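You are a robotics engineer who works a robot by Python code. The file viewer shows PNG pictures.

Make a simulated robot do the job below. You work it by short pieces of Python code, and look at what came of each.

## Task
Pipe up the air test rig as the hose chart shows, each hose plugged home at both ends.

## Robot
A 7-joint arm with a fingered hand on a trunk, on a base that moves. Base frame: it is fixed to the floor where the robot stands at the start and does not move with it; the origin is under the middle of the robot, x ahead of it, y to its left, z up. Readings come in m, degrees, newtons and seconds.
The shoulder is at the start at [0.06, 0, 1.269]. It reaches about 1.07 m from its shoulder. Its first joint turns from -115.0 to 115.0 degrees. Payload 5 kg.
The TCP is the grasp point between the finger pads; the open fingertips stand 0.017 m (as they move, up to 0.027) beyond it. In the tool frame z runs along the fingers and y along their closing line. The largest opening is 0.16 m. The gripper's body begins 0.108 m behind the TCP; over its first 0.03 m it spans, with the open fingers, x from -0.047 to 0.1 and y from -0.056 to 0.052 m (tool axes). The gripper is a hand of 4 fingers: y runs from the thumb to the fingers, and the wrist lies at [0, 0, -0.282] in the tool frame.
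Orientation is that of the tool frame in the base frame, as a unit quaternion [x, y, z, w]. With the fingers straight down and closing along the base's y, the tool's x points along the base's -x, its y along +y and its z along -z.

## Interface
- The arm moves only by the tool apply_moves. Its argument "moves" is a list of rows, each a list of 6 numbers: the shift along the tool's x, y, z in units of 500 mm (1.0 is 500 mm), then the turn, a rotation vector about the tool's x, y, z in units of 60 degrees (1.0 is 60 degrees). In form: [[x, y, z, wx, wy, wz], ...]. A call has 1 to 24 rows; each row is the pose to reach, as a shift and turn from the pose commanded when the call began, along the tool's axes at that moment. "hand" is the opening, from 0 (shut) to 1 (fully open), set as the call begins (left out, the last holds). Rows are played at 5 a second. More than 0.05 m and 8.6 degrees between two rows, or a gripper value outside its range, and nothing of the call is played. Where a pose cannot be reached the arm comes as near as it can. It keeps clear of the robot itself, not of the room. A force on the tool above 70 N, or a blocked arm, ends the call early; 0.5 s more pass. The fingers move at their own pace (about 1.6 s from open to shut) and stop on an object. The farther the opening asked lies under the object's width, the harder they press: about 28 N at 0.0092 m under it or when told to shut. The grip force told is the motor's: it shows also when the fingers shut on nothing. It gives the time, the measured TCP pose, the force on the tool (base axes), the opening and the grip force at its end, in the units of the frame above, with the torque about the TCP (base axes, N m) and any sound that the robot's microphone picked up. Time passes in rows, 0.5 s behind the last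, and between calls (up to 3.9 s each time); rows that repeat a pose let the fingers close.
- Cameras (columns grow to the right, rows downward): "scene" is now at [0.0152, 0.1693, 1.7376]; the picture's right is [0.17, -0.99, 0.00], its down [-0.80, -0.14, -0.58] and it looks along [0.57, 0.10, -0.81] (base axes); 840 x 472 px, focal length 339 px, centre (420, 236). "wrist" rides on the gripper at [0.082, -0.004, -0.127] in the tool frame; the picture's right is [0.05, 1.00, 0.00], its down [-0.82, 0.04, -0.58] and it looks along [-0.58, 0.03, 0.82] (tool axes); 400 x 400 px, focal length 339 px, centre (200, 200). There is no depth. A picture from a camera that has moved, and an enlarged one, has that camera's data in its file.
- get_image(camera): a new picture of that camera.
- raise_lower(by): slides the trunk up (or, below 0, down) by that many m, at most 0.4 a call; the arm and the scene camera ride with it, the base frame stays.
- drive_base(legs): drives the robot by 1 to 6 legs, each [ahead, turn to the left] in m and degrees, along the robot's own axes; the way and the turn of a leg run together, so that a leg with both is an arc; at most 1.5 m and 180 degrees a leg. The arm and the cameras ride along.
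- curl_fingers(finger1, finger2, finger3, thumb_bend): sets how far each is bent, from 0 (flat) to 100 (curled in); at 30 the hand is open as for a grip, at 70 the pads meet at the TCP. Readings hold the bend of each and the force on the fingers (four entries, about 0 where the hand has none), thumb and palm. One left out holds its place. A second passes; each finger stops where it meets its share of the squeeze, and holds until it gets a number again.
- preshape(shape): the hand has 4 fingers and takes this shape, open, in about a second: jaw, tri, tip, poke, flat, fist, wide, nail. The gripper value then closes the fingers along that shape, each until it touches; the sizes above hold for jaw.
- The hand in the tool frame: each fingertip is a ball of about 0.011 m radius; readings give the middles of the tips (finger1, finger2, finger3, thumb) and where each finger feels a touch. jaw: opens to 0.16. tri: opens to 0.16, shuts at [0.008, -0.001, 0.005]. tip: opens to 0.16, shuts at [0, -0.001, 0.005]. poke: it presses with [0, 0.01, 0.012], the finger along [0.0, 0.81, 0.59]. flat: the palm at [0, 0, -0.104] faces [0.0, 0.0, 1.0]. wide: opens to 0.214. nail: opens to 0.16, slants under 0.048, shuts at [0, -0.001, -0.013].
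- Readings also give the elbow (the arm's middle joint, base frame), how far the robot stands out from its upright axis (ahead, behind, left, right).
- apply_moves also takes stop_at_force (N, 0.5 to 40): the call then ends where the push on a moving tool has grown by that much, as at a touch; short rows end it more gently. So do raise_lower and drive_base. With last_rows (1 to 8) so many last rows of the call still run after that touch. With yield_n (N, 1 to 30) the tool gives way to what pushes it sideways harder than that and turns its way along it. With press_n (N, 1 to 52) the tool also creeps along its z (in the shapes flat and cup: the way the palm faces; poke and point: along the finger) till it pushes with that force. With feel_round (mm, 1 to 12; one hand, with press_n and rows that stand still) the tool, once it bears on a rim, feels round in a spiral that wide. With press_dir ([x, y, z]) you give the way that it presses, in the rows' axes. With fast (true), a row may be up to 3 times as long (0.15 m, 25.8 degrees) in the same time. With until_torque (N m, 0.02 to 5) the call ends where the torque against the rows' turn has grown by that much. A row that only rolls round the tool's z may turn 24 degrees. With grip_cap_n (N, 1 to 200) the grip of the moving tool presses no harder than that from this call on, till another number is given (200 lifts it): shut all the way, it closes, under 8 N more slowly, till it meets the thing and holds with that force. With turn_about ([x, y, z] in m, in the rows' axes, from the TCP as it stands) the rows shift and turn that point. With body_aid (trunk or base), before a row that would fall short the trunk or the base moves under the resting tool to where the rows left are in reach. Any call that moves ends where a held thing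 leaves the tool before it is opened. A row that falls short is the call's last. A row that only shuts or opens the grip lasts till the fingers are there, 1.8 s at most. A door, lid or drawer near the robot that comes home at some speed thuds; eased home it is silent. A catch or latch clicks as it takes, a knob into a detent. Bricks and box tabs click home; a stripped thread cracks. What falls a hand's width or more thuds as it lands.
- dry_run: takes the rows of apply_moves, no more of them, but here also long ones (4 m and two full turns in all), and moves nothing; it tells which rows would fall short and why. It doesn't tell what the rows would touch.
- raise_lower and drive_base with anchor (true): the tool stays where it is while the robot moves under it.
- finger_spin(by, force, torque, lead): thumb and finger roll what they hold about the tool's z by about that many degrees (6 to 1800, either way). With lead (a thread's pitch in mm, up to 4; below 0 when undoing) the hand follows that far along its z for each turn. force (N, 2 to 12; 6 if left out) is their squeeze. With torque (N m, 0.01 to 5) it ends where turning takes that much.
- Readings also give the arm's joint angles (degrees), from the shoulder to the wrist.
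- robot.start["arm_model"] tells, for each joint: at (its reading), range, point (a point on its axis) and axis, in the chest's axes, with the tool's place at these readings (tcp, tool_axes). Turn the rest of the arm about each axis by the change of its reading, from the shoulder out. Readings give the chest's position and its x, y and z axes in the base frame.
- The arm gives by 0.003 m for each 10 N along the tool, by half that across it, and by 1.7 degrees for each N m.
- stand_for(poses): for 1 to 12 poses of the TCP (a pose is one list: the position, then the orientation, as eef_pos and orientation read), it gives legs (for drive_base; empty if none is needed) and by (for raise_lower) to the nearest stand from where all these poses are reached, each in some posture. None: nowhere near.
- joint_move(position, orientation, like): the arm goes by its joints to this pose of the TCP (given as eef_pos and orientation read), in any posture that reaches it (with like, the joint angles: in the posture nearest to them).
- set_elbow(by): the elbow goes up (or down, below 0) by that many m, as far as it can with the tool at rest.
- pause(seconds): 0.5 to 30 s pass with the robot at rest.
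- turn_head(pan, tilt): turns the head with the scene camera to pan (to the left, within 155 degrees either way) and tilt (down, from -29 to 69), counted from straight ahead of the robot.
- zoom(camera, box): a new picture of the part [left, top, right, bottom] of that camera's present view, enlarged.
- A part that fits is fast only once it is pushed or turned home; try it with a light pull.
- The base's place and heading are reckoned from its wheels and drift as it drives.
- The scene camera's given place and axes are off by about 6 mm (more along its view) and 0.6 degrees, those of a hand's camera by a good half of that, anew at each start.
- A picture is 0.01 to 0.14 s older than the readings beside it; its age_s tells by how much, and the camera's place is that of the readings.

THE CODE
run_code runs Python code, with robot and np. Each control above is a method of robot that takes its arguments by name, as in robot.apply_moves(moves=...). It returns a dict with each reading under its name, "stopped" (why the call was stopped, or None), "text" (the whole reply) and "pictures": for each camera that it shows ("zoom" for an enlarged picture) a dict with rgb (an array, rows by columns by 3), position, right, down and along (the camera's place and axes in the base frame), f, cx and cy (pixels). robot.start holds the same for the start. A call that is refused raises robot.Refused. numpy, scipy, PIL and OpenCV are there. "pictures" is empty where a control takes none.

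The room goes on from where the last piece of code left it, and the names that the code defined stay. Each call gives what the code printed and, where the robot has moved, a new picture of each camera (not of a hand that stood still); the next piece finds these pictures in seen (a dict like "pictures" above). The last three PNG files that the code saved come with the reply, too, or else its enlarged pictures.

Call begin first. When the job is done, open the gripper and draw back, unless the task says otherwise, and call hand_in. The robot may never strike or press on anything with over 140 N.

Request:
begin()

```text
The code runs in /workdir/runs/start0.
time: 0.0
eef_pos: [0.4988, -0.1729, 1.2218]
orientation: [0.0, 1.0, 0.0, 0.0]
force: [0.0, -0.3, 0.2]
ft_torque: [0.03, 0.01, 0.01]
grip_width: 0.1598
finger_force: 0.1
shape: jaw
bend: [30.0, 30.0, 30.0, 30.0]
finger forces: [0.0, 0.0, 0.1, 0.1, 0.0, 0.0]
fingertips: [[0.0293, 0.0903, 0.0068], [-0.0005, 0.0905, 0.0073], [-0.0296, 0.0897, 0.0071], [0.0003, -0.092, 0.0039]]
joint angles: [3.8, 10.0, -19.6, 107.2, -17.2, 74.7, -135.7]
elbow: [0.1612, -0.0218, 1.6438]
trunk travel left (down, up): [-0.878, 0.112]
robot x, y, heading: [-0.0019, 0.0008, -0.2]
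stands out: [0.566, 0.302, 0.345, 0.345]
chest position: [0.0, 0.0003, 1.2674]
chest axes: [[1.0, 0.0, 0.0], [0.0, 1.0, 0.0], [0.0, 0.0, 1.0]]
head pan, tilt: [9.7, 54.4]
at 0 s; pictures: scene, wrist
```

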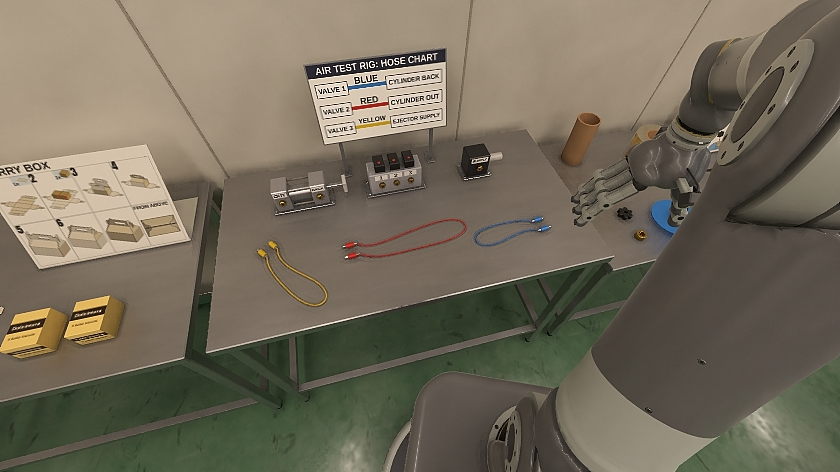

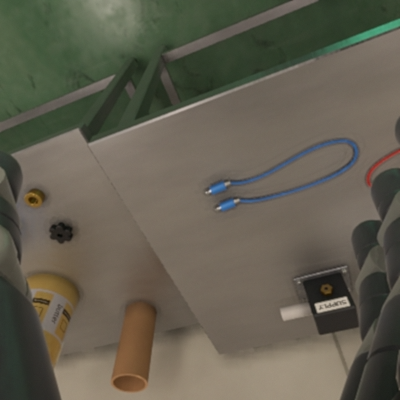

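```python
import numpy as np, json
from PIL import Image
print({k:v for k,v in robot.start.items() if k not in('pictures','text')})
for c,p in robot.start['pictures'].items(): print(c,{k:v for k,v in p.items() if k!='rgb'})
z1=robot.zoom(camera='scene',box=[290,40,470,150])
z2=robot.zoom(camera='scene',box=[260,130,520,230])
z3=robot.zoom(camera='scene',box=[240,190,570,320])
for z in (z1,z2,z3):
    p=z['pictures']['zoom']; print(p['rgb'].shape,{k:v for k,v in p.items() if k!='rgb'})
```

```text
{'stopped': None, 'time': 0.0, 'eef_pos': [0.4988, -0.1729, 1.2218], 'orientation': [0.0, 1.0, 0.0, 0.0], 'force': [0.0, -0.3, 0.2], 'ft_torque': [0.03, 0.01, 0.01], 'grip_width': 0.1598, 'finger_force': 0.1, 'shape': 'jaw', 'bend': [30.0, 30.0, 30.0, 30.0], 'finger forces': [0.0, 0.0, 0.1, 0.1, 0.0, 0.0], 'fingertips': [[0.0293, 0.0903, 0.0068], [-0.0005, 0.0905, 0.0073], [-0.0296, 0.0897, 0.0071], [0.0003, -0.092, 0.0039]], 'joint angles': [3.8, 10.0, -19.6, 107.2, -17.2, 74.7, -135.7], 'elbow': [0.1612, -0.0218, 1.6438], 'trunk travel left (down, up)': [-0.878, 0.112], 'robot x, y, heading': [-0.0019, 0.0008, -0.2], 'stands out': [0.566, 0.302, 0.345, 0.345], 'chest position': [0.0, 0.0003, 1.2674], 'chest axes': [[1.0, 0.0, 0.0], [0.0, 1.0, 0.0], [0.0, 0.0, 1.0]], 'head pan, tilt': [9.7, 54.4], 'arm_model': {'at': [3.78, 9.98, -19.59, 107.24, -17.17, 74.72, -135.66], 'range': [[-112.0, 112.0], [-18.0, 155.0], [-147.0, 147.0], [2.0, 147.0], [-164.0, 164.0], [-164.0, 164.0], [-172.0, 172.0]], 'point': [[0.06, 0.0, -0.0999], [0.0599, 0.0, 0.0001], [0.08, -0.0014, 0.1144], [0.1625, -0.0201, 0.3747], [0.2818, -0.0723, 0.3536], [0.4989, -0.1724, 0.2339], [0.4989, -0.1724, 0.1639]], 'axis': [[0.0, 0.0, -1.0], [0.0659, 0.9978, 0.0], [0.1728, -0.0114, 0.9849], [0.3916, 0.9183, -0.0581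], [0.812, -0.3746, -0.4477], [0.6195, 0.6052, -0.5001], [0.0001, 0.0001, -1.0]], 'slides': [False, False, False, False, False, False, False], 'tcp': [0.4989, -0.1724, -0.0478], 'tool_axes': [[-1.0, 0.0001, -0.0001], [0.0001, 1.0, 0.0001], [0.0001, 0.0001, -1.0]]}}
scene {'position': array([0.0152, 0.1693, 1.7376]), 'right': array([ 0.1678, -0.9858,  0.    ]), 'down': array([-0.8015, -0.1365, -0.5822]), 'along': array([ 0.5739,  0.0977, -0.8131]), 'f': 339.0, 'cx': 420.0, 'cy': 236.0, 'age_s': 0.121}
wrist {'position': array([ 0.417 , -0.1769,  1.3491]), 'right': array([-0.0526,  0.9986,  0.0012]), 'down': array([0.8148, 0.0422, 0.5782]), 'along': array([ 0.5774,  0.0314, -0.8159]), 'f': 339.2, 'cx': 200.0, 'cy': 200.0, 'age_s': 0.106}
(472, 840, 3) {'position': array([0.0152, 0.1693, 1.7376]), 'right': array([ 0.1678, -0.9858,  0.    ]), 'down': array([-0.8015, -0.1365, -0.5822]), 'along': array([ 0.5739,  0.0977, -0.8131]), 'f': 1454.7, 'cx': 591.6, 'cy': 841.0, 'age_s': 0.121}
(472, 840, 3) {'position': array([0.0152, 0.1693, 1.7376]), 'right': array([ 0.1678, -0.9858,  0.    ]), 'down': array([-0.8015, -0.1365, -0.5822]), 'along': array([ 0.5739,  0.0977, -0.8131]), 'f': 1095.3, 'cx': 516.9, 'cy': 416.9, 'age_s': 0.121}
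(472, 840, 3) {'position': array([0.0152, 0.1693, 1.7376]), 'right': array([ 0.1678, -0.9858,  0.    ]), 'down': array([-0.8015, -0.1365, -0.5822]), 'along': array([ 0.5739,  0.0977, -0.8131]), 'f': 862.9, 'cx': 458.2, 'cy': 187.6, 'age_s': 0.121}
at 0 s; pictures: 002_zoom.png, 003_zoom.png, 004_zoom.png
```

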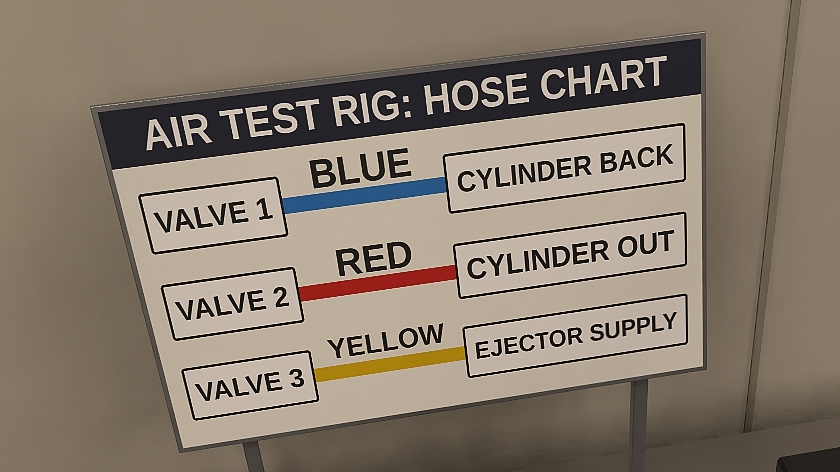

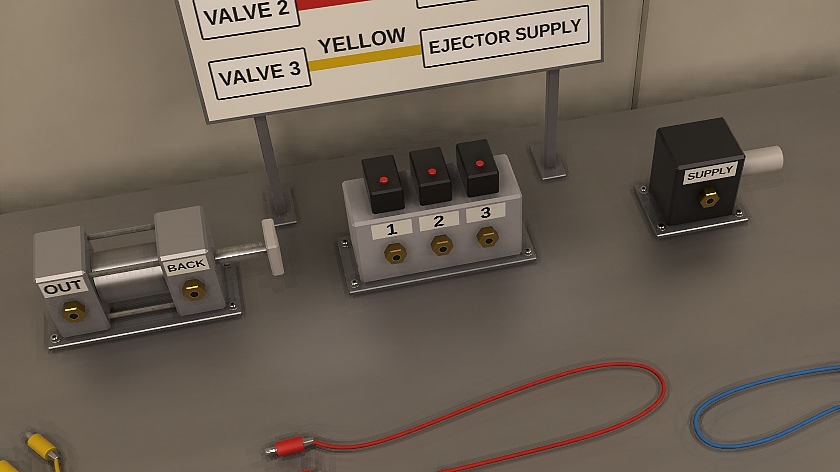

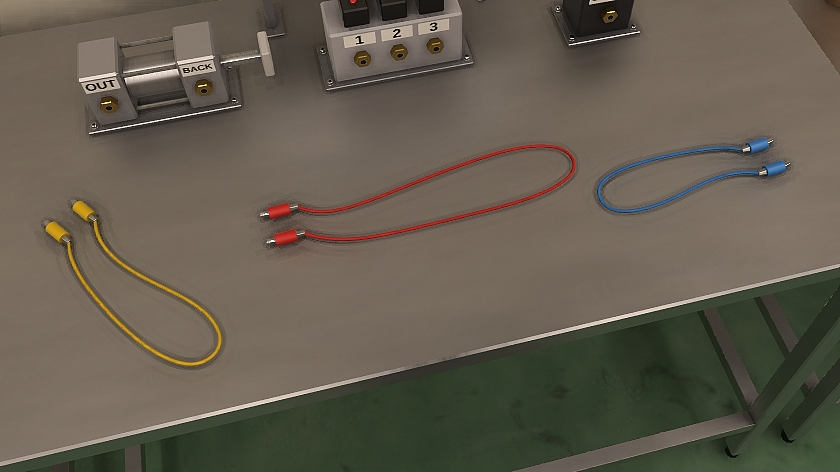

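```python
from scipy.spatial.transform import Rotation as Rot
import cv2
np.set_printoptions(precision=4,suppress=True)
def ray(p,u,v):
    d=np.array(p['along'])+np.array(p['right'])*(u-p['cx'])/p['f']+np.array(p['down'])*(v-p['cy'])/p['f']
    return np.array(p['position']),d/np.linalg.norm(d)
def tri(*obs):
    A=np.zeros((3,3));b=np.zeros(3);rs=[]
    for p,u,v in obs:
        o,d=ray(p,u,v);M=np.eye(3)-np.outer(d,d);A+=M;b+=M@o;rs.append((o,M))
    x=np.linalg.solve(A,b)
    return x,[round(float(np.linalg.norm(M@(x-o))),4) for o,M in rs]
def onz(p,u,v,z):
    o,d=ray(p,u,v);return o+d*(z-o[2])/d[2]
def proj(p,x):
    d=np.array(x)-p['position'];a=d@p['along']
    return np.array([p['cx']+p['f']*(d@p['right'])/a,p['cy']+p['f']*(d@p['down'])/a])
def zoom(cam,box):
    return robot.zoom(camera=cam,box=[float(b) for b in box])['pictures']['zoom']
Z1,Z2,Z3=[z['pictures']['zoom'] for z in (z1,z2,z3)]
W1=zoom('wrist',[180,130,380,330])
W2=zoom('wrist',[280,250,380,350])
Z4=zoom('scene',[450,130,590,250])
```

```text
at 0 s; pictures: 005_zoom.png, 006_zoom.png, 007_zoom.png
```

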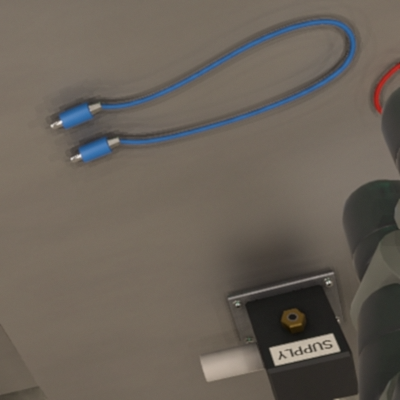

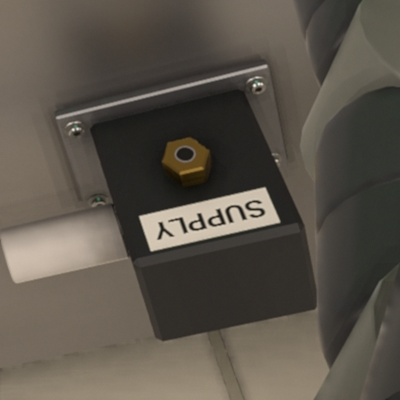

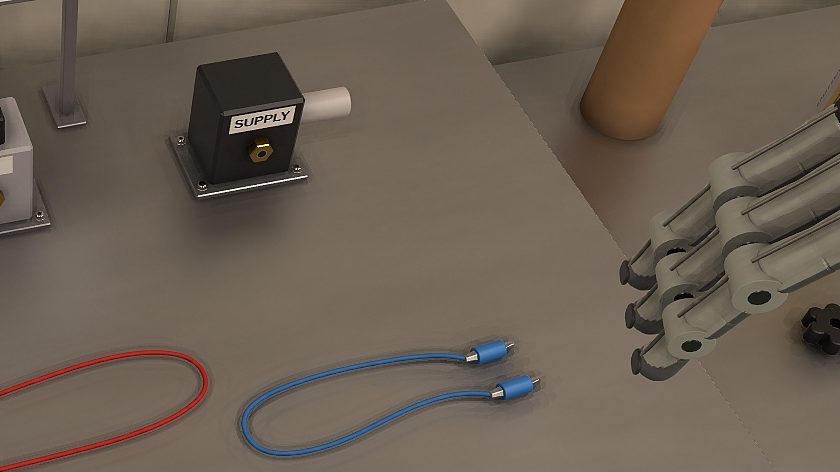

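```python
print('blue near',tri((W1,76,115),(Z4,516,387)))
print('blue far',tri((W1,94,149),(Z4,491,351)))
print('supply',tri((W2,185,154),(Z4,262,154)))
print('screwL',tri((W2,257,86),(Z4,202,186)))
print('screwR',tri((W2,75,129),(Z4,297,170)))
S=robot.start['pictures']['scene']; Wr=robot.start['pictures']['wrist']
print('corner',tri((S,613,258),(Wr,88,143)))
print('corner back',tri((S,527,130),(Wr,219,353)))
```

```text
blue near (array([ 0.7531, -0.1257,  0.8334]), [0.0005, 0.0005])
blue far (array([ 0.7894, -0.1058,  0.8339]), [0.0, 0.0])
supply (array([0.9462, 0.1089, 0.8883]), [0.0033, 0.0033])
screwL (array([0.9396, 0.1589, 0.846 ]), [0.0032, 0.0032])
screwR (array([0.9809, 0.0712, 0.8424]), [0.004, 0.004])
corner (array([ 0.7033, -0.3627,  0.7845]), [0.0044, 0.0044])
corner back (array([ 1.2773, -0.0776,  0.8363]), [0.0054, 0.0054])
at 0 s; pictures: none, as the robot has not moved
```

```python
zt=0.828
for n,(u,v) in dict(FL=(206,352),FR=(613,258),BL=(224,179),BR=(527,130)).items(): print(n,onz(S,u,v,zt))
for n,(u,v) in dict(OUT=(73,313),BACK=(194,292),V1=(396,256),V2=(442,247),V3=(488,239),SUP=(711,200)).items(): print(n,onz(Z2,u,v,0.885))
for n,(u,v) in dict(y1=(57,232),y2=(83,211),yl=(205,360),r1=(279,212),r2=(286,238),rl=(575,165),b1=(758,146),b2=(775,168),bl=(598,195)).items(): print(n,onz(Z3,u,v,0.835))
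for n,(u,v) in dict(cL=(49,349),cR=(242,314),vL=(350,293),vR=(537,260),eL=(657,236),eR=(748,220)).items(): print(n,onz(Z2,u,v,0.835))
```

```text
FL [0.1893 0.7743 0.828 ]
FR [ 0.6752 -0.3357  0.828 ]
BL [0.7931 1.0476 0.828 ]
BR [ 1.28   -0.0768  0.828 ]
OUT [0.6699 0.7432 0.885 ]
BACK [0.7184 0.6305 0.885 ]
V1 [0.804  0.4348 0.885 ]
V2 [0.8253 0.389  0.885 ]
V3 [0.8454 0.3424 0.885 ]
SUP [0.9467 0.1083 0.885 ]
y1 [0.502  0.7571 0.835 ]
y2 [0.537  0.7384 0.835 ]
yl [0.3692 0.5186 0.835 ]
r1 [0.5771 0.4941 0.835 ]
r2 [0.5411 0.4745 0.835 ]
rl [0.7139 0.1329 0.835 ]
b1 [ 0.7865 -0.1046  0.835 ]
b2 [ 0.7529 -0.1254  0.835 ]
bl [0.6708 0.0996 0.835 ]
cL [0.6563 0.7818 0.835 ]
cR [0.7377 0.5953 0.835 ]
vL [0.787  0.4874 0.835 ]
vR [0.8709 0.292  0.835 ]
eL [0.9314 0.1619 0.835 ]
eR [0.9751 0.06   0.835 ]
at 0 s; pictures: none, as the robot has not moved
```

```python
def brief(r,keys=('time','eef_pos','orientation','force','ft_torque','grip_width','finger_force','stopped')):
    print({k:r.get(k) for k in keys})
r=robot.preshape(shape='tri'); print(r['text'])
r=robot.apply_moves(moves=[[0]*6]*8,hand=0.12); print(r['text'])
Image.fromarray(zoom('scene',[540,100,740,260])['rgb']).save('tri.png')
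r=robot.preshape(shape='tip'); 
r=robot.apply_moves(moves=[[0]*6]*8,hand=0.12); print(r['text'])
Image.fromarray(zoom('scene',[540,100,740,260])['rgb']).save('tip.png')
r=robot.turn_head(pan=20,tilt=69)
```

```text
time: 0.9
eef_pos: [0.4988, -0.1729, 1.2218]
orientation: [0.0, 1.0, 0.0, 0.0]
force: [0.4, 0.2, 0.6]
ft_torque: [-0.02, 0.0, 0.02]
grip_width: 0.1598
finger_force: 0.1
shape: tri
bend: [30.0, 30.0, 2.0, 28.0]
finger forces: [0.0, 0.1, 0.0, 0.0, 0.0, 0.0]
fingertips: [[0.0293, 0.0903, 0.0068], [-0.0005, 0.0905, 0.0073], [-0.0312, 0.1239, -0.0143], [0.0001, -0.0928, 0.004]]
joint angles: [3.8, 10.0, -19.6, 107.2, -17.2, 74.7, -135.7]
elbow: [0.1612, -0.0218, 1.6438]
trunk travel left (down, up): [-0.878, 0.112]
robot x, y, heading: [-0.0019, 0.0008, -0.2]
stands out: [0.566, 0.302, 0.345, 0.345]
chest position: [0.0, 0.0003, 1.2674]
chest axes: [[1.0, 0.0, -0.0001], [0.0, 1.0, 0.0], [0.0001, 0.0, 1.0]]
head pan, tilt: [9.7, 54.4]
time: 5.2
eef_pos: [0.4988, -0.173, 1.2218]
orientation: [0.0, 1.0, 0.0, 0.0]
force: [-0.8, 0.5, -0.9]
mean force: [0.01, -0.04, 0.01]
ft_torque: [-0.02, 0.02, -0.02]
grip_width: 0.0191
finger_force: 0.0
shape: tri
bend: [65.0, 65.0, 2.0, 65.0]
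finger forces: [0.1, 0.0, 0.0, 0.0, 0.0, 0.0]
fingertips: [[0.0301, 0.0192, 0.0065], [-0.0004, 0.0199, 0.0064], [-0.0312, 0.1239, -0.0143], [0.0003, -0.0218, 0.0041]]
joint angles: [3.8, 10.0, -19.6, 107.2, -17.2, 74.7, -135.7]
elbow: [0.1612, -0.0218, 1.6438]
joints allow a turn about the tool's z of: [360.0, -40.0]
trunk travel left (down, up): [-0.878, 0.112]
robot x, y, heading: [-0.0019, 0.0008, -0.2]
stands out: [0.566, 0.302, 0.345, 0.345]
chest position: [0.0, 0.0003, 1.2674]
chest axes: [[1.0, 0.0, -0.0001], [0.0, 1.0, 0.0], [0.0001, 0.0, 1.0]]
head pan, tilt: [9.7, 54.4]
time: 10.6
eef_pos: [0.4988, -0.173, 1.2218]
orientation: [0.0, 1.0, 0.0, 0.0]
force: [-0.4, 0.0, 0.8]
mean force: [-0.02, 0.01, -0.02]
ft_torque: [-0.02, -0.02, 0.0]
grip_width: 0.0203
finger_force: 0.2
shape: tip
bend: [1.0, 65.0, 2.0, 65.0]
finger forces: [0.0, 0.0, 0.0, 0.0, 0.0, 0.1]
fingertips: [[0.0295, 0.1237, -0.0139], [0.0003, 0.0206, 0.0064], [-0.03, 0.1237, -0.0133], [0.0003, -0.0221, 0.0038]]
joint angles: [3.8, 10.0, -19.6, 107.2, -17.2, 74.7, -135.7]
elbow: [0.1612, -0.0218, 1.6438]
joints allow a turn about the tool's z of: [360.0, -40.0]
trunk travel left (down, up): [-0.878, 0.112]
robot x, y, heading: [-0.0019, 0.0008, -0.2]
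stands out: [0.566, 0.302, 0.345, 0.345]
chest position: [0.0, 0.0003, 1.2674]
chest axes: [[1.0, 0.0, -0.0001], [0.0, 1.0, 0.0], [0.0001, 0.0, 1.0]]
head pan, tilt: [9.7, 54.4]
at 12 s; pictures: scene, wrist, tri.png, tip.png
```

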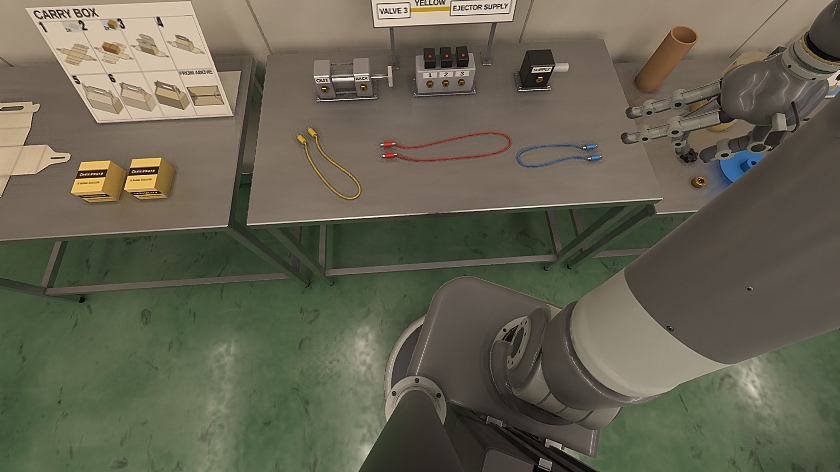

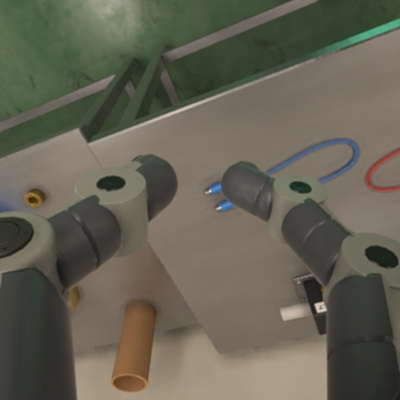

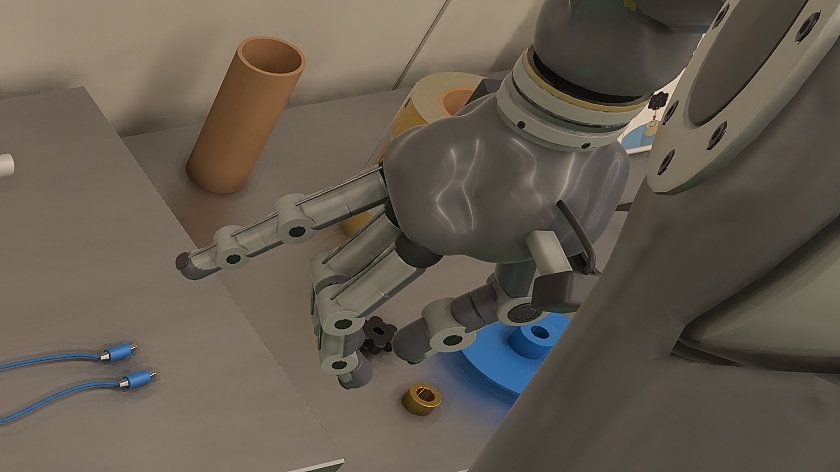

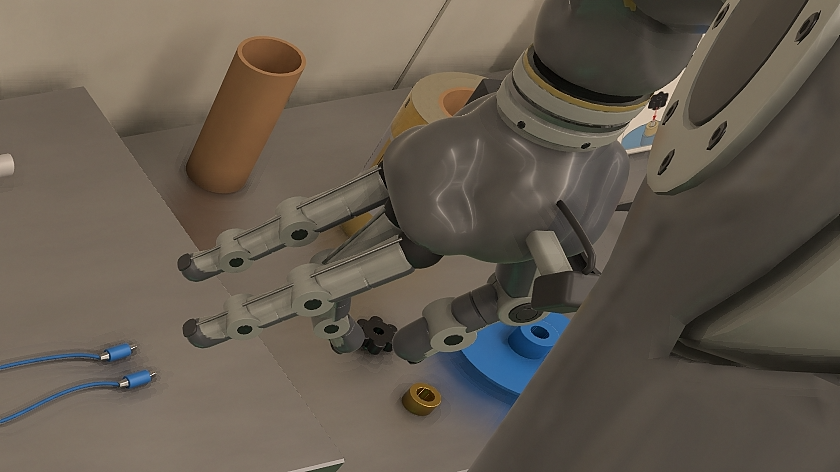

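```python
r=robot.drive_base(legs=[[0,60],[0.08,0],[0,-36]]); print(r['text'])
r=robot.turn_head(pan=-8,tilt=52)
```

```text
time: 17.2
eef_pos: [0.5672, 0.113, 1.2211]
orientation: [-0.205, 0.979, 0.001, -0.001]
force: [-0.5, -0.8, -0.1]
ft_torque: [-0.02, -0.02, 0.0]
grip_width: 0.0203
finger_force: 0.0
shape: tip
bend: [1.0, 65.0, 2.0, 65.0]
finger forces: [0.0, 0.0, 0.0, 0.0, 0.0, 0.1]
fingertips: [[0.0295, 0.1237, -0.0139], [0.0003, 0.0206, 0.0064], [-0.03, 0.1237, -0.0133], [0.0003, -0.0221, 0.0038]]
joint angles: [3.8, 9.9, -19.5, 107.3, -17.2, 74.7, -135.6]
elbow: [0.1969, 0.1168, 1.6438]
trunk travel left (down, up): [-0.878, 0.112]
robot x, y, heading: [0.0425, 0.0686, 23.6]
stands out: [0.566, 0.302, 0.345, 0.345]
chest position: [0.0417, 0.0696, 1.2698]
chest axes: [[0.9155, 0.4022, -0.0001], [-0.4022, 0.9155, -0.0002], [0.0, 0.0002, 1.0]]
head pan, tilt: [19.9, 68.6]
at 19 s; pictures: scene, wrist
```

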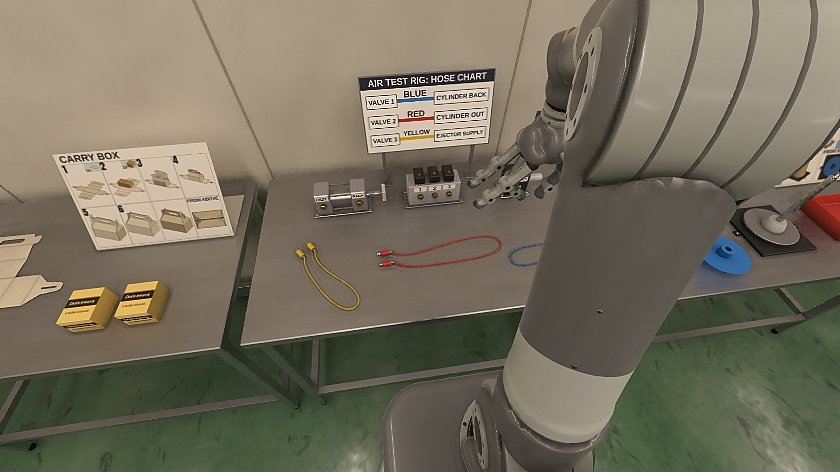

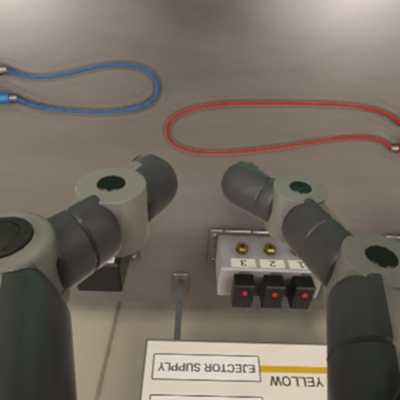

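```python
TH=np.radians(23.8)
RT=Rot.from_euler('z',TH).as_matrix()   # table axes -> base
def B(p): return RT@np.array(p,float)
def T(p): return RT.T@np.array(p,float)
def ori(yaw=0,tilt=30,roll=0,pitch=0):
    t=np.radians(tilt)
    M=np.array([[-np.cos(t),0,-np.sin(t)],[0,1,0],[np.sin(t),0,-np.cos(t)]]).T
    return RT@Rot.from_euler('z',yaw,degrees=True).as_matrix()@Rot.from_euler('y',pitch,degrees=True).as_matrix()@Rot.from_euler('x',roll,degrees=True).as_matrix()@M
last=r
def upd(r):
    global last
    if 'eef_pos' in r: last=r
    return r
def cur():
    return np.array(last['eef_pos']),Rot.from_quat(last['orientation']).as_matrix()
def rows_to(wps,step=0.03,astep=6.0):
    p0,R0=cur();rows=[];pp,Rp=p0,R0
    for p,R in wps:
        rv=Rot.from_matrix(Rp.T@R).as_rotvec()
        n=max(1,int(np.ceil(max(np.linalg.norm(p-pp)/step,np.degrees(np.linalg.norm(rv))/astep))))
        for i in range(1,n+1):
            s=i/n;pi=pp+(p-pp)*s;Ri=Rp@Rot.from_rotvec(rv*s).as_matrix()
            rows.append((pi,Ri))
        pp,Rp=p,R
    return rows
def rel(rows,p0,R0):
    return [list(map(float,np.r_[R0.T@(p-p0)/0.5,np.degrees(Rot.from_matrix(R0.T@R).as_rotvec())/60])) for p,R in rows]
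def st(r=None):
    r=r or last
    R=Rot.from_quat(r['orientation']).as_matrix()
    f=r.get('mean force',r['force'])
    print('t',r['time'],'pT',T(r['eef_pos']),'F_T',np.round(T(f),1),'w',r['grip_width'],'ff',r['finger_force'],'stop',r['stopped'],'q',r['joint angles'],r.get('sound',''))
def go(pT=None,R=None,step=0.03,astep=6.0,hold=0,via=(),**kw):
    p0,R0=cur()
    p=p0 if pT is None else B(pT); R=R0 if R is None else R
    rows=rows_to([(B(a),b) for a,b in via]+[(p,R)],step,astep)+[(p,R)]*hold
    while rows:
        ch,rows=rows[:24],rows[24:]
        r=upd(robot.apply_moves(moves=rel(ch,p0,R0),**kw))
        p0,R0=ch[-1]
        if r['stopped']: print('STOP',r['stopped']);break
        e=np.linalg.norm(np.array(r['eef_pos'])-p0)
        if e>0.01: print('SHORT',e,r['text']);break
    return r
def dry(pT,R,via=()):
    p0,R0=cur()
    r=robot.dry_run(moves=rel([(B(a),b) for a,b in via]+[(B(pT),R)],p0,R0));print(r['text']);return r
def pic(cam='wrist'):
    r=robot.get_image(camera=cam);p=r['pictures'][cam];p['tool']=cur();return p
def wz(box):
    p=zoom('wrist',box);p['tool']=cur();return p
def save(p,n,s=1):
    im=Image.fromarray(p['rgb'] if isinstance(p,dict) else p)
    if s!=1: im=im.resize((int(im.width*s),int(im.height*s)),Image.LANCZOS)
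    im.save(n)
st()
dry([0.78,0.02,0.96],ori(0,30))
r=go([0.78,0.02,0.96],ori(0,30),hand=0.7,hold=2);st()
```

```text
t 18.5 pT [ 0.5647 -0.1254  1.2211] F_T [ 0.6 -0.8  1.3] w 0.0203 ff 0.1 stop None q [3.8, 9.9, -19.5, 107.3, -17.2, 74.7, -135.6] 
every row is in reach
fingertips at the last pose, as now bent (base frame): [[0.626, 0.432, 0.957], [0.7, 0.351, 0.955], [0.674, 0.452, 0.986], [0.716, 0.312, 0.957]]
t 21.7 pT [0.7787 0.0158 0.9606] F_T [ 0.9 -0.  -0.3] w 0.1094 ff 0.1 stop None q [5.9, 42.3, 3.3, 108.8, 22.4, -1.1, -115.9]
at 22 s; pictures: scene, wrist
```

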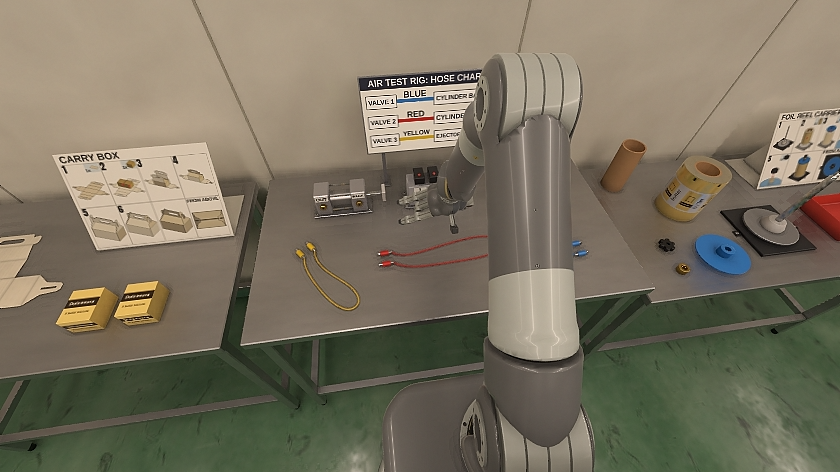

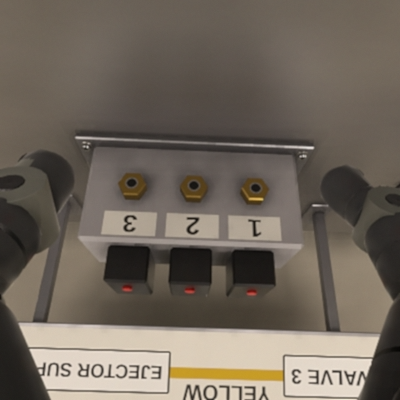

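```python
r=upd(robot.raise_lower(by=-0.2,anchor=True));st();print(r['text'])
r=go([0.78,0.02,0.96],ori(0,30),hold=2);st()
V=[]
V.append(wz([110,110,290,290]))
```

```text
t 25.1 pT [0.7804 0.0162 0.9594] F_T [0.4 0.6 1.3] w 0.1094 ff 0.1 stop None q [-10.0, 22.4, -15.9, 106.2, 12.4, 26.8, -115.7] 
time: 25.1
eef_pos: [0.7075, 0.3297, 0.9594]
orientation: [-0.199, 0.945, 0.051, 0.253]
force: [0.1, 0.7, 1.3]
ft_torque: [0.01, 0.02, 0.02]
grip_width: 0.1094
finger_force: 0.1
shape: tip
bend: [1.0, 42.0, 2.0, 43.0]
finger forces: [0.1, 0.0, 0.0, 0.0, 0.0, 0.0]
fingertips: [[0.0295, 0.1237, -0.0139], [-0.0001, 0.0653, 0.0066], [-0.03, 0.1237, -0.0133], [-0.0009, -0.0688, 0.004]]
joint angles: [-10.0, 22.4, -15.9, 106.2, 12.4, 26.8, -115.7]
elbow: [0.2545, 0.1856, 1.4118]
trunk travel left (down, up): [-0.678, 0.312]
robot x, y, heading: [0.0425, 0.0686, 23.7]
stands out: [0.751, 0.302, 0.345, 0.345]
chest position: [0.041, 0.0685, 1.069]
chest axes: [[0.9151, 0.4032, -0.0001], [-0.4032, 0.9151, -0.0001], [0.0, 0.0001, 1.0]]
head pan, tilt: [-7.9, 52.1]
t 25.8 pT [0.7806 0.0208 0.9612] F_T [-0.3 -0.4  0. ] w 0.1094 ff 0.1 stop None q [-10.0, 22.2, -15.6, 106.3, 12.7, 26.9, -115.5]
at 26 s; pictures: scene, wrist, 024_zoom.png
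```

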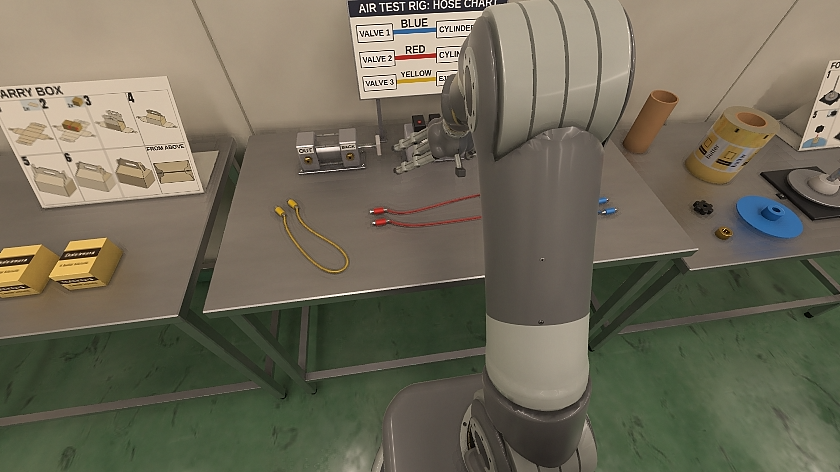

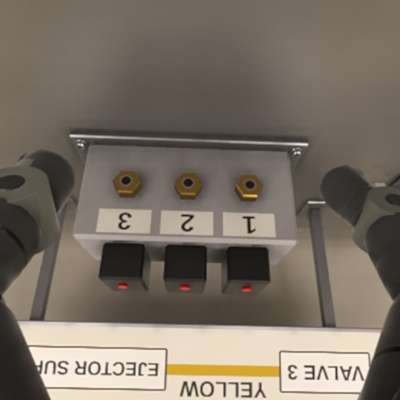

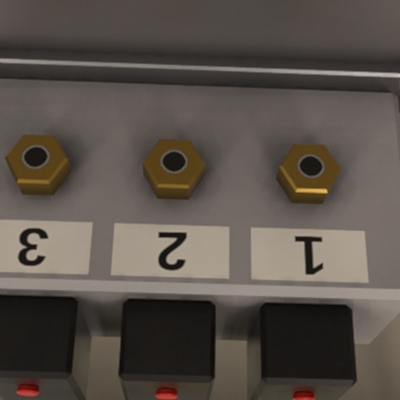

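```python
from scipy import ndimage as ndi
def findhole(p,uv,rad=60):
    im=cv2.GaussianBlur(p['rgb'].astype(np.float32),(0,0),1.5)
    r_,g_,b_=im[...,0],im[...,1],im[...,2]
    brass=((r_-b_)>0.45*r_)&(r_>35)
    brass=ndi.binary_closing(brass,iterations=2)
    fill=ndi.binary_fill_holes(brass)
    hole=fill&~brass
    lab,n=ndi.label(hole);best=None
    for i in range(1,n+1):
        m=lab==i
        if m.sum()<60: continue
        ys,xs=np.nonzero(m);c=np.array([xs.mean()+.5,ys.mean()+.5])
        d=np.linalg.norm(c-uv)
        if d<rad and (best is None or m.sum()>best[2]): best=(c,d,m.sum())
    return best
def sub(p,x,half=25):
    uv=proj(p,x)
    if min(uv)<half or max(uv)>400-half: return None
    return wz([uv[0]-half,uv[1]-half,uv[0]+half,uv[1]+half])
P0={}
for n,uv in dict(V3=(35.5,157),V2=(174,161),V1=(311,165.5)).items():
    o,d=ray(V[0],*uv); oT,dT=T(o),T(d); P0[n]=oT+dT*(0.912-oT[0])/dT[0]; print(n,P0[n],findhole(V[0],np.array(uv)))
OBS=[]
def look(names,half=34):
    p=pic();tiles=[]
    for n in names:
        z=sub(p,B(P0[n]),half)
        if z is None: continue
        h=findhole(z,np.array([200,200.]),120)
        im=z['rgb'].copy()
        if h is not None:
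            OBS.append((n,z,h[0],h[2]));cv2.drawMarker(im,(int(h[0][0]),int(h[0][1])),(0,255,0),cv2.MARKER_CROSS,20,1)
        tiles.append(cv2.resize(im,(200,200),interpolation=cv2.INTER_AREA))
    return tiles
def sheet(tiles,n,cols=6):
    tiles=list(tiles)
    while len(tiles)%cols: tiles.append(np.zeros_like(tiles[0]))
    save(np.vstack([np.hstack(tiles[i:i+cols]) for i in range(0,len(tiles),cols)]),n)
tl=look(['V1','V2','V3'])
for pT,R in [([0.83,0.02,0.90],ori(0,30)),([0.81,0.08,0.92],ori(-22,30)),([0.81,-0.03,0.92],ori(22,30)),([0.82,0.02,0.97],ori(0,10)),([0.80,0.02,0.93],ori(0,30,20))]:
    go(pT,R,hold=4);st();tl+=look(['V1','V2','V3'])
sheet(tl,'s.png')
```

```text
V3 [ 0.912  -0.0414  0.8922] (array([ 35.6908, 156.9679]), np.float64(0.19350840090403232), np.int64(545))
V2 [0.912  0.0137 0.8916] (array([174.0701, 161.6089]), np.float64(0.6128794718273537), np.int64(542))
V1 [0.912  0.0688 0.8912] (array([311.047 , 166.2556]), np.float64(0.7570988966637922), np.int64(532))
t 27.3 pT [0.8299 0.0215 0.8987] F_T [ 0.3 -0.1 -0.4] w 0.1094 ff 0.1 stop None q [-7.1, 33.4, -12.2, 98.4, 15.4, 23.4, -115.5] 
t 29.1 pT [0.8109 0.0781 0.9214] F_T [-0.2 -0.   0. ] w 0.1094 ff 0.1 stop None q [-37.7, 36.3, -38.9, 98.8, 9.0, 29.2, -78.9] 
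t 31.6 pT [ 0.81   -0.029   0.9185] F_T [ 0.1 -0.4  0.1] w 0.1094 ff 0.0 stop None q [18.7, 31.7, 7.7, 97.2, 18.0, 33.3, -154.3] 
t 33.5 pT [0.8183 0.0201 0.9701] F_T [-0.1 -0.1 -0. ] w 0.1094 ff 0.0 stop None q [-6.2, 37.6, -13.4, 74.5, -8.9, 69.2, -117.6] 
t 35.4 pT [0.7989 0.0185 0.9317] F_T [-0.3  0.1 -0.2] w 0.1094 ff 0.0 stop None q [16.4, 29.2, 5.9, 101.6, 35.4, 34.5, -140.5]
at 35 s; pictures: scene, wrist, s.png
```

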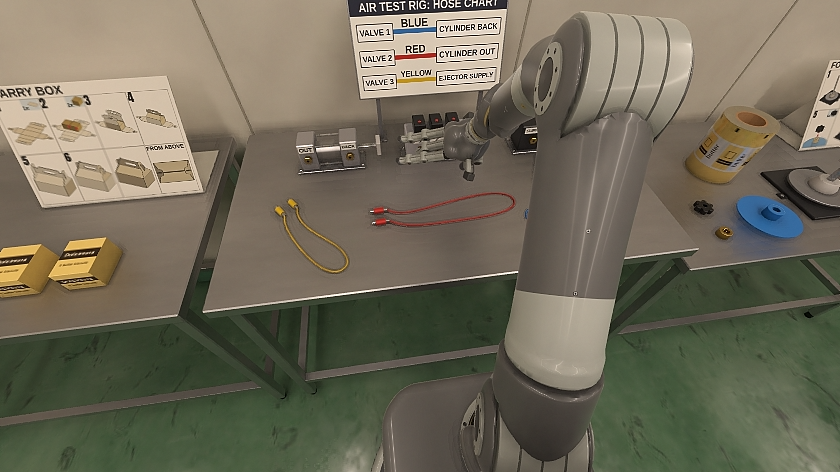

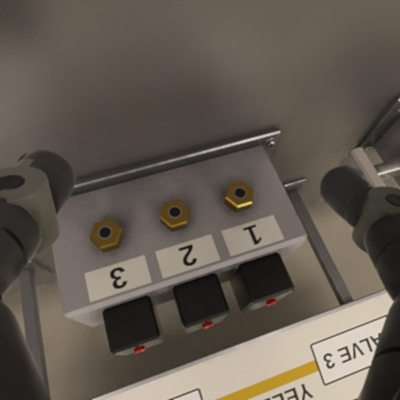

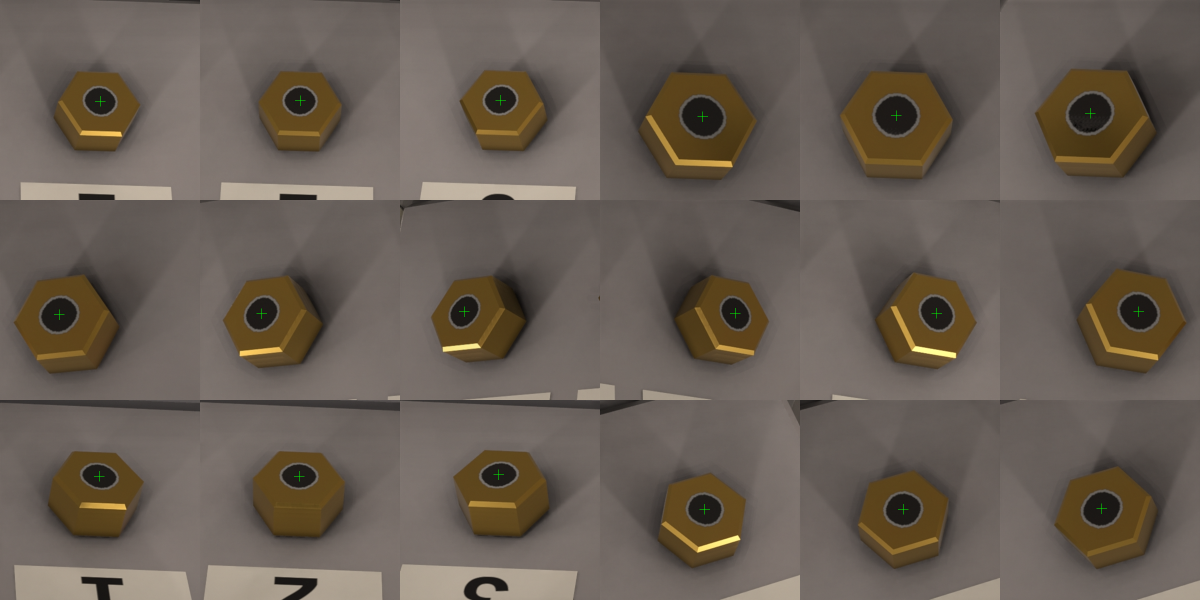

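```python
from scipy.optimize import least_squares
for n in ['V1','V2','V3']:
    x,e=tri(*[(z,*uv) for m,z,uv,_ in OBS if m==n]);print(n,T(x),e);P0[n]=T(x)
P0['BACK']=P0['V1']+[0,0.213,0];P0['OUT']=P0['V1']+[0,0.336,0];P0['SUP']=P0['V3']+[0,-0.255,0]
tl=[]
go([0.78,0.1,0.96],ori(0,30))
lc=0.343
for pT,R in [([0.78,lc,0.96],ori(0,30)),([0.81,lc,0.90],ori(0,30)),([0.79,lc+0.06,0.92],ori(-15,30)),([0.79,lc-0.05,0.92],ori(15,30)),([0.81,lc,0.97],ori(0,12))]:
    go(pT,R,hold=4,hand=0.9);st();tl+=look(['OUT','BACK'])
go([0.76,0.2,0.98],ori(0,30))
lc=P0['SUP'][1]
for pT,R in [([0.78,lc,0.96],ori(0,30)),([0.83,lc,0.90],ori(0,30)),([0.81,lc+0.06,0.92],ori(-22,30)),([0.81,lc-0.03,0.92],ori(12,30)),([0.82,lc,0.97],ori(0,10))]:
    go(pT,R,hold=4);st();tl+=look(['SUP'])
sheet(tl,'s.png')
```

```text
V1 [0.8908 0.064  0.9028] [0.0006, 0.0003, 0.0002, 0.0012, 0.0005, 0.0017]
V2 [0.8911 0.0133 0.9028] [0.0005, 0.0004, 0.0003, 0.0012, 0.0004, 0.0017]
V3 [ 0.8914 -0.0374  0.9029] [0.0004, 0.0004, 0.0004, 0.0012, 0.0004, 0.0016]
t 39.4 pT [0.7777 0.3448 0.9629] F_T [0.2 0.2 0.1] w 0.1439 ff 0.1 stop None q [-48.8, 33.8, -25.8, 90.0, -10.6, 37.5, -68.8] 
t 40.9 pT [0.8107 0.342  0.8975] F_T [ 0.2  0.1 -0.2] w 0.1439 ff 0.1 stop None q [-44.8, 42.2, -23.8, 86.0, -5.6, 32.0, -69.9] 
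t 42.7 pT [0.789  0.4027 0.9205] F_T [-0.   0.1 -0. ] w 0.1439 ff 0.1 stop None q [-57.2, 48.5, -34.4, 75.2, -10.3, 49.2, -52.3] 
t 44.8 pT [0.7934 0.296  0.9204] F_T [0.2 0.  0.2] w 0.1439 ff 0.0 stop None q [-28.8, 32.5, -9.0, 96.0, -4.0, 25.4, -90.9] 
t 46.5 pT [0.8085 0.3417 0.9679] F_T [0.  0.3 0.4] w 0.1439 ff 0.1 stop None q [-33.9, 45.9, -16.3, 61.1, -12.8, 74.5, -90.3] 
t 52.6 pT [ 0.7769 -0.2908  0.9641] F_T [ 0.3 -0.4  0. ] w 0.1439 ff 0.0 stop None q [31.7, 34.1, -2.5, 85.4, 17.2, 44.2, -154.2] 
t 54.1 pT [ 0.8308 -0.2953  0.8979] F_T [ 0.4  0.2 -0. ] w 0.1439 ff 0.1 stop None q [30.1, 45.3, -1.6, 76.3, 17.7, 40.9, -151.5] 
t 55.8 pT [ 0.8127 -0.2307  0.9183] F_T [-0.5  0.  -0.2] w 0.1439 ff 0.1 stop None q [8.3, 37.2, -19.0, 89.9, 16.8, 30.2, -115.6] 
t 58.2 pT [ 0.8102 -0.3223  0.9224] F_T [ 0.  -0.1  0.2] w 0.144 ff 0.0 stop None q [39.5, 46.6, 6.0, 70.2, 10.9, 53.2, -167.2] 
t 60.1 pT [ 0.8216 -0.2947  0.9701] F_T [-0.   0.3  0.3] w 0.144 ff 0.0 stop None q [23.8, 53.8, -9.7, 45.2, -12.0, 86.4, -147.3]
at 60 s; pictures: scene, wrist, s.png
```

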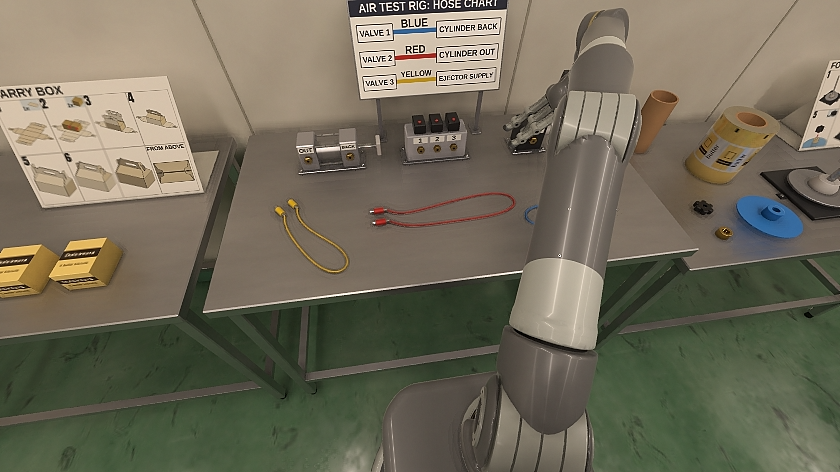

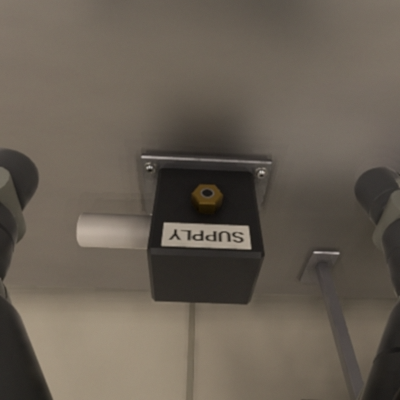

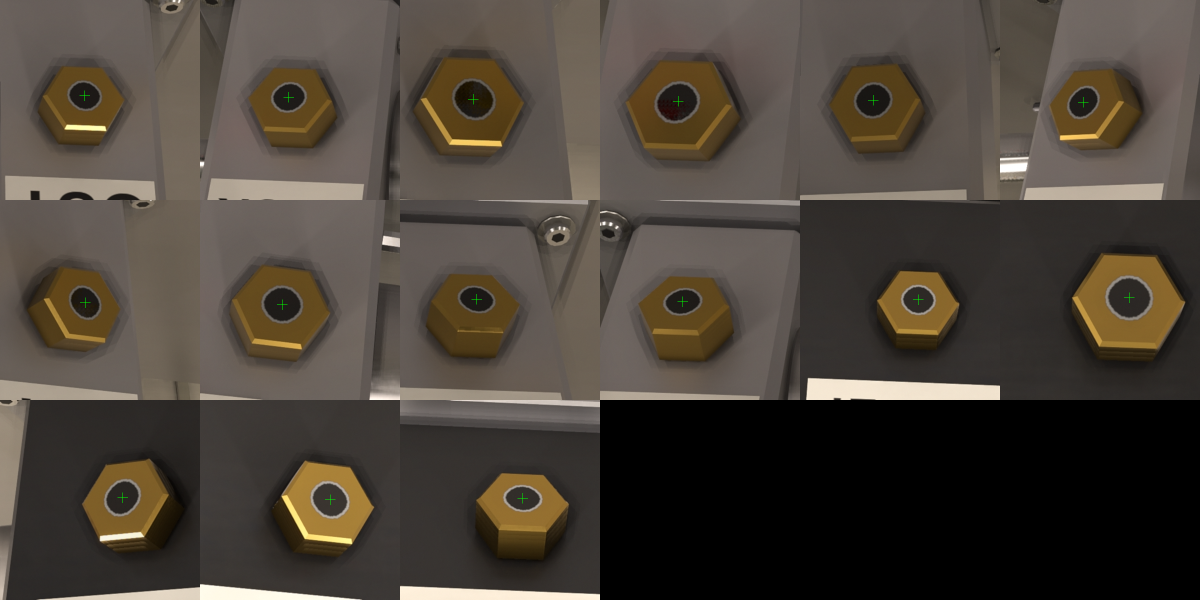

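```python
names=['OUT','BACK','V1','V2','V3','SUP']
for n in names:
    x,e=tri(*[(z,*uv) for m,z,uv,_ in OBS if m==n]);print(n,T(x),e);P0[n]=T(x)
def corr(p,c):
    C=np.array([p['right'],p['down'],p['along']]).T
    u,s,vt=np.linalg.svd(C);C=u@vt
    C2=C@Rot.from_rotvec(c[3:6]).as_matrix()
    q=dict(p);q['position']=np.array(p['position'])+C@c[:3];q['right'],q['down'],q['along']=C2.T
    return q
def res(x):
    c=x[:6];out=[]
    for m,z,uv,_ in OBS:
        X=B(x[6+3*names.index(m):9+3*names.index(m)])
        q=corr(z,c);dist=np.linalg.norm(X-q['position'])
        out+=list((proj(q,X)-uv)/z['f']*dist/0.0003)
    return np.r_[out,c[:3]/0.004,c[3:]/0.007]
s=least_squares(res,np.r_[np.zeros(6),np.concatenate([P0[n] for n in names])],x_scale=1e-3)
CAL=s.x[:6];print('cal',CAL[:3],np.degrees(CAL[3:]),'rms mm',np.sqrt(np.mean(s.fun[:-6]**2))*0.3)
cov=np.linalg.inv(s.jac.T@s.jac);print(np.sqrt(np.diag(cov))[:9])
PORT={n:s.x[6+3*i:9+3*i] for i,n in enumerate(names)}
for n in names: print(n,PORT[n])
print(np.polyfit([PORT[n][1] for n in names],[PORT[n][0] for n in names],1))
for m,z,uv,ar in OBS[3:6]:
    print(2*np.sqrt(ar/np.pi)/z['f']*np.linalg.norm(B(PORT[m])-z['position']))
```

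```text
OUT [0.8888 0.3939 0.9037] [0.0015, 0.0006, 0.0005, 0.0011, 0.0009]
BACK [0.8898 0.2731 0.9038] [0.0015, 0.0005, 0.0004, 0.001, 0.0005]
V1 [0.8908 0.064  0.9028] [0.0006, 0.0003, 0.0002, 0.0012, 0.0005, 0.0017]
V2 [0.8911 0.0133 0.9028] [0.0005, 0.0004, 0.0003, 0.0012, 0.0004, 0.0017]
V3 [ 0.8914 -0.0374  0.9029] [0.0004, 0.0004, 0.0004, 0.0012, 0.0004, 0.0016]
SUP [ 0.8904 -0.2864  0.9028] [0.0009, 0.0003, 0.0006, 0.0011, 0.0004]
cal [-0.0039 -0.0029  0.0036] [ 0.3366  0.0484 -0.7317] rms mm 0.41894735652215115
[0.001  0.001  0.0014 0.0029 0.0027 0.0035 0.0006 0.0006 0.0005]
OUT [0.8885 0.3899 0.8983]
BACK [0.8897 0.27   0.9   ]
V1 [0.8902 0.0601 0.8975]
V2 [0.8906 0.0099 0.8983]
V3 [ 0.8909 -0.0403  0.899 ]
SUP [ 0.8898 -0.2902  0.8982]
[-0.0021  0.8901]
0.009833439962019748
0.009711161299427534
0.010192203523173076
at 60 s; pictures: none, as the robot has not moved
```

```python
def cp(cam='wrist'):
    p=pic(cam); return corr(p,CAL) if cam=='wrist' else p
def cz(box): return corr(wz(box),CAL)
go([0.72,-0.1,1.0],ori(0,20))
go([0.70,0.45,0.93],ori(0,20),hold=4);st()
Y1=cp(); save(Y1,'a.png',2)
go([0.75,0.45,0.92],ori(0,-15),hold=4);st()
Y2=cp(); save(Y2,'b.png',2)
```

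```text
t 66.9 pT [0.6948 0.4495 0.9308] F_T [0.1 0.2 0.1] w 0.144 ff 0.0 stop None q [-44.8, 36.3, -6.4, 83.7, -26.5, 52.9, -56.5] 
t 68.6 pT [0.7429 0.4525 0.9208] F_T [-0.4 -0.4 -0.6] w 0.144 ff 0.0 stop None q [-31.3, 73.6, 2.3, 12.9, -41.4, 125.2, -101.5]
at 69 s; pictures: scene, wrist, a.png, b.png
```

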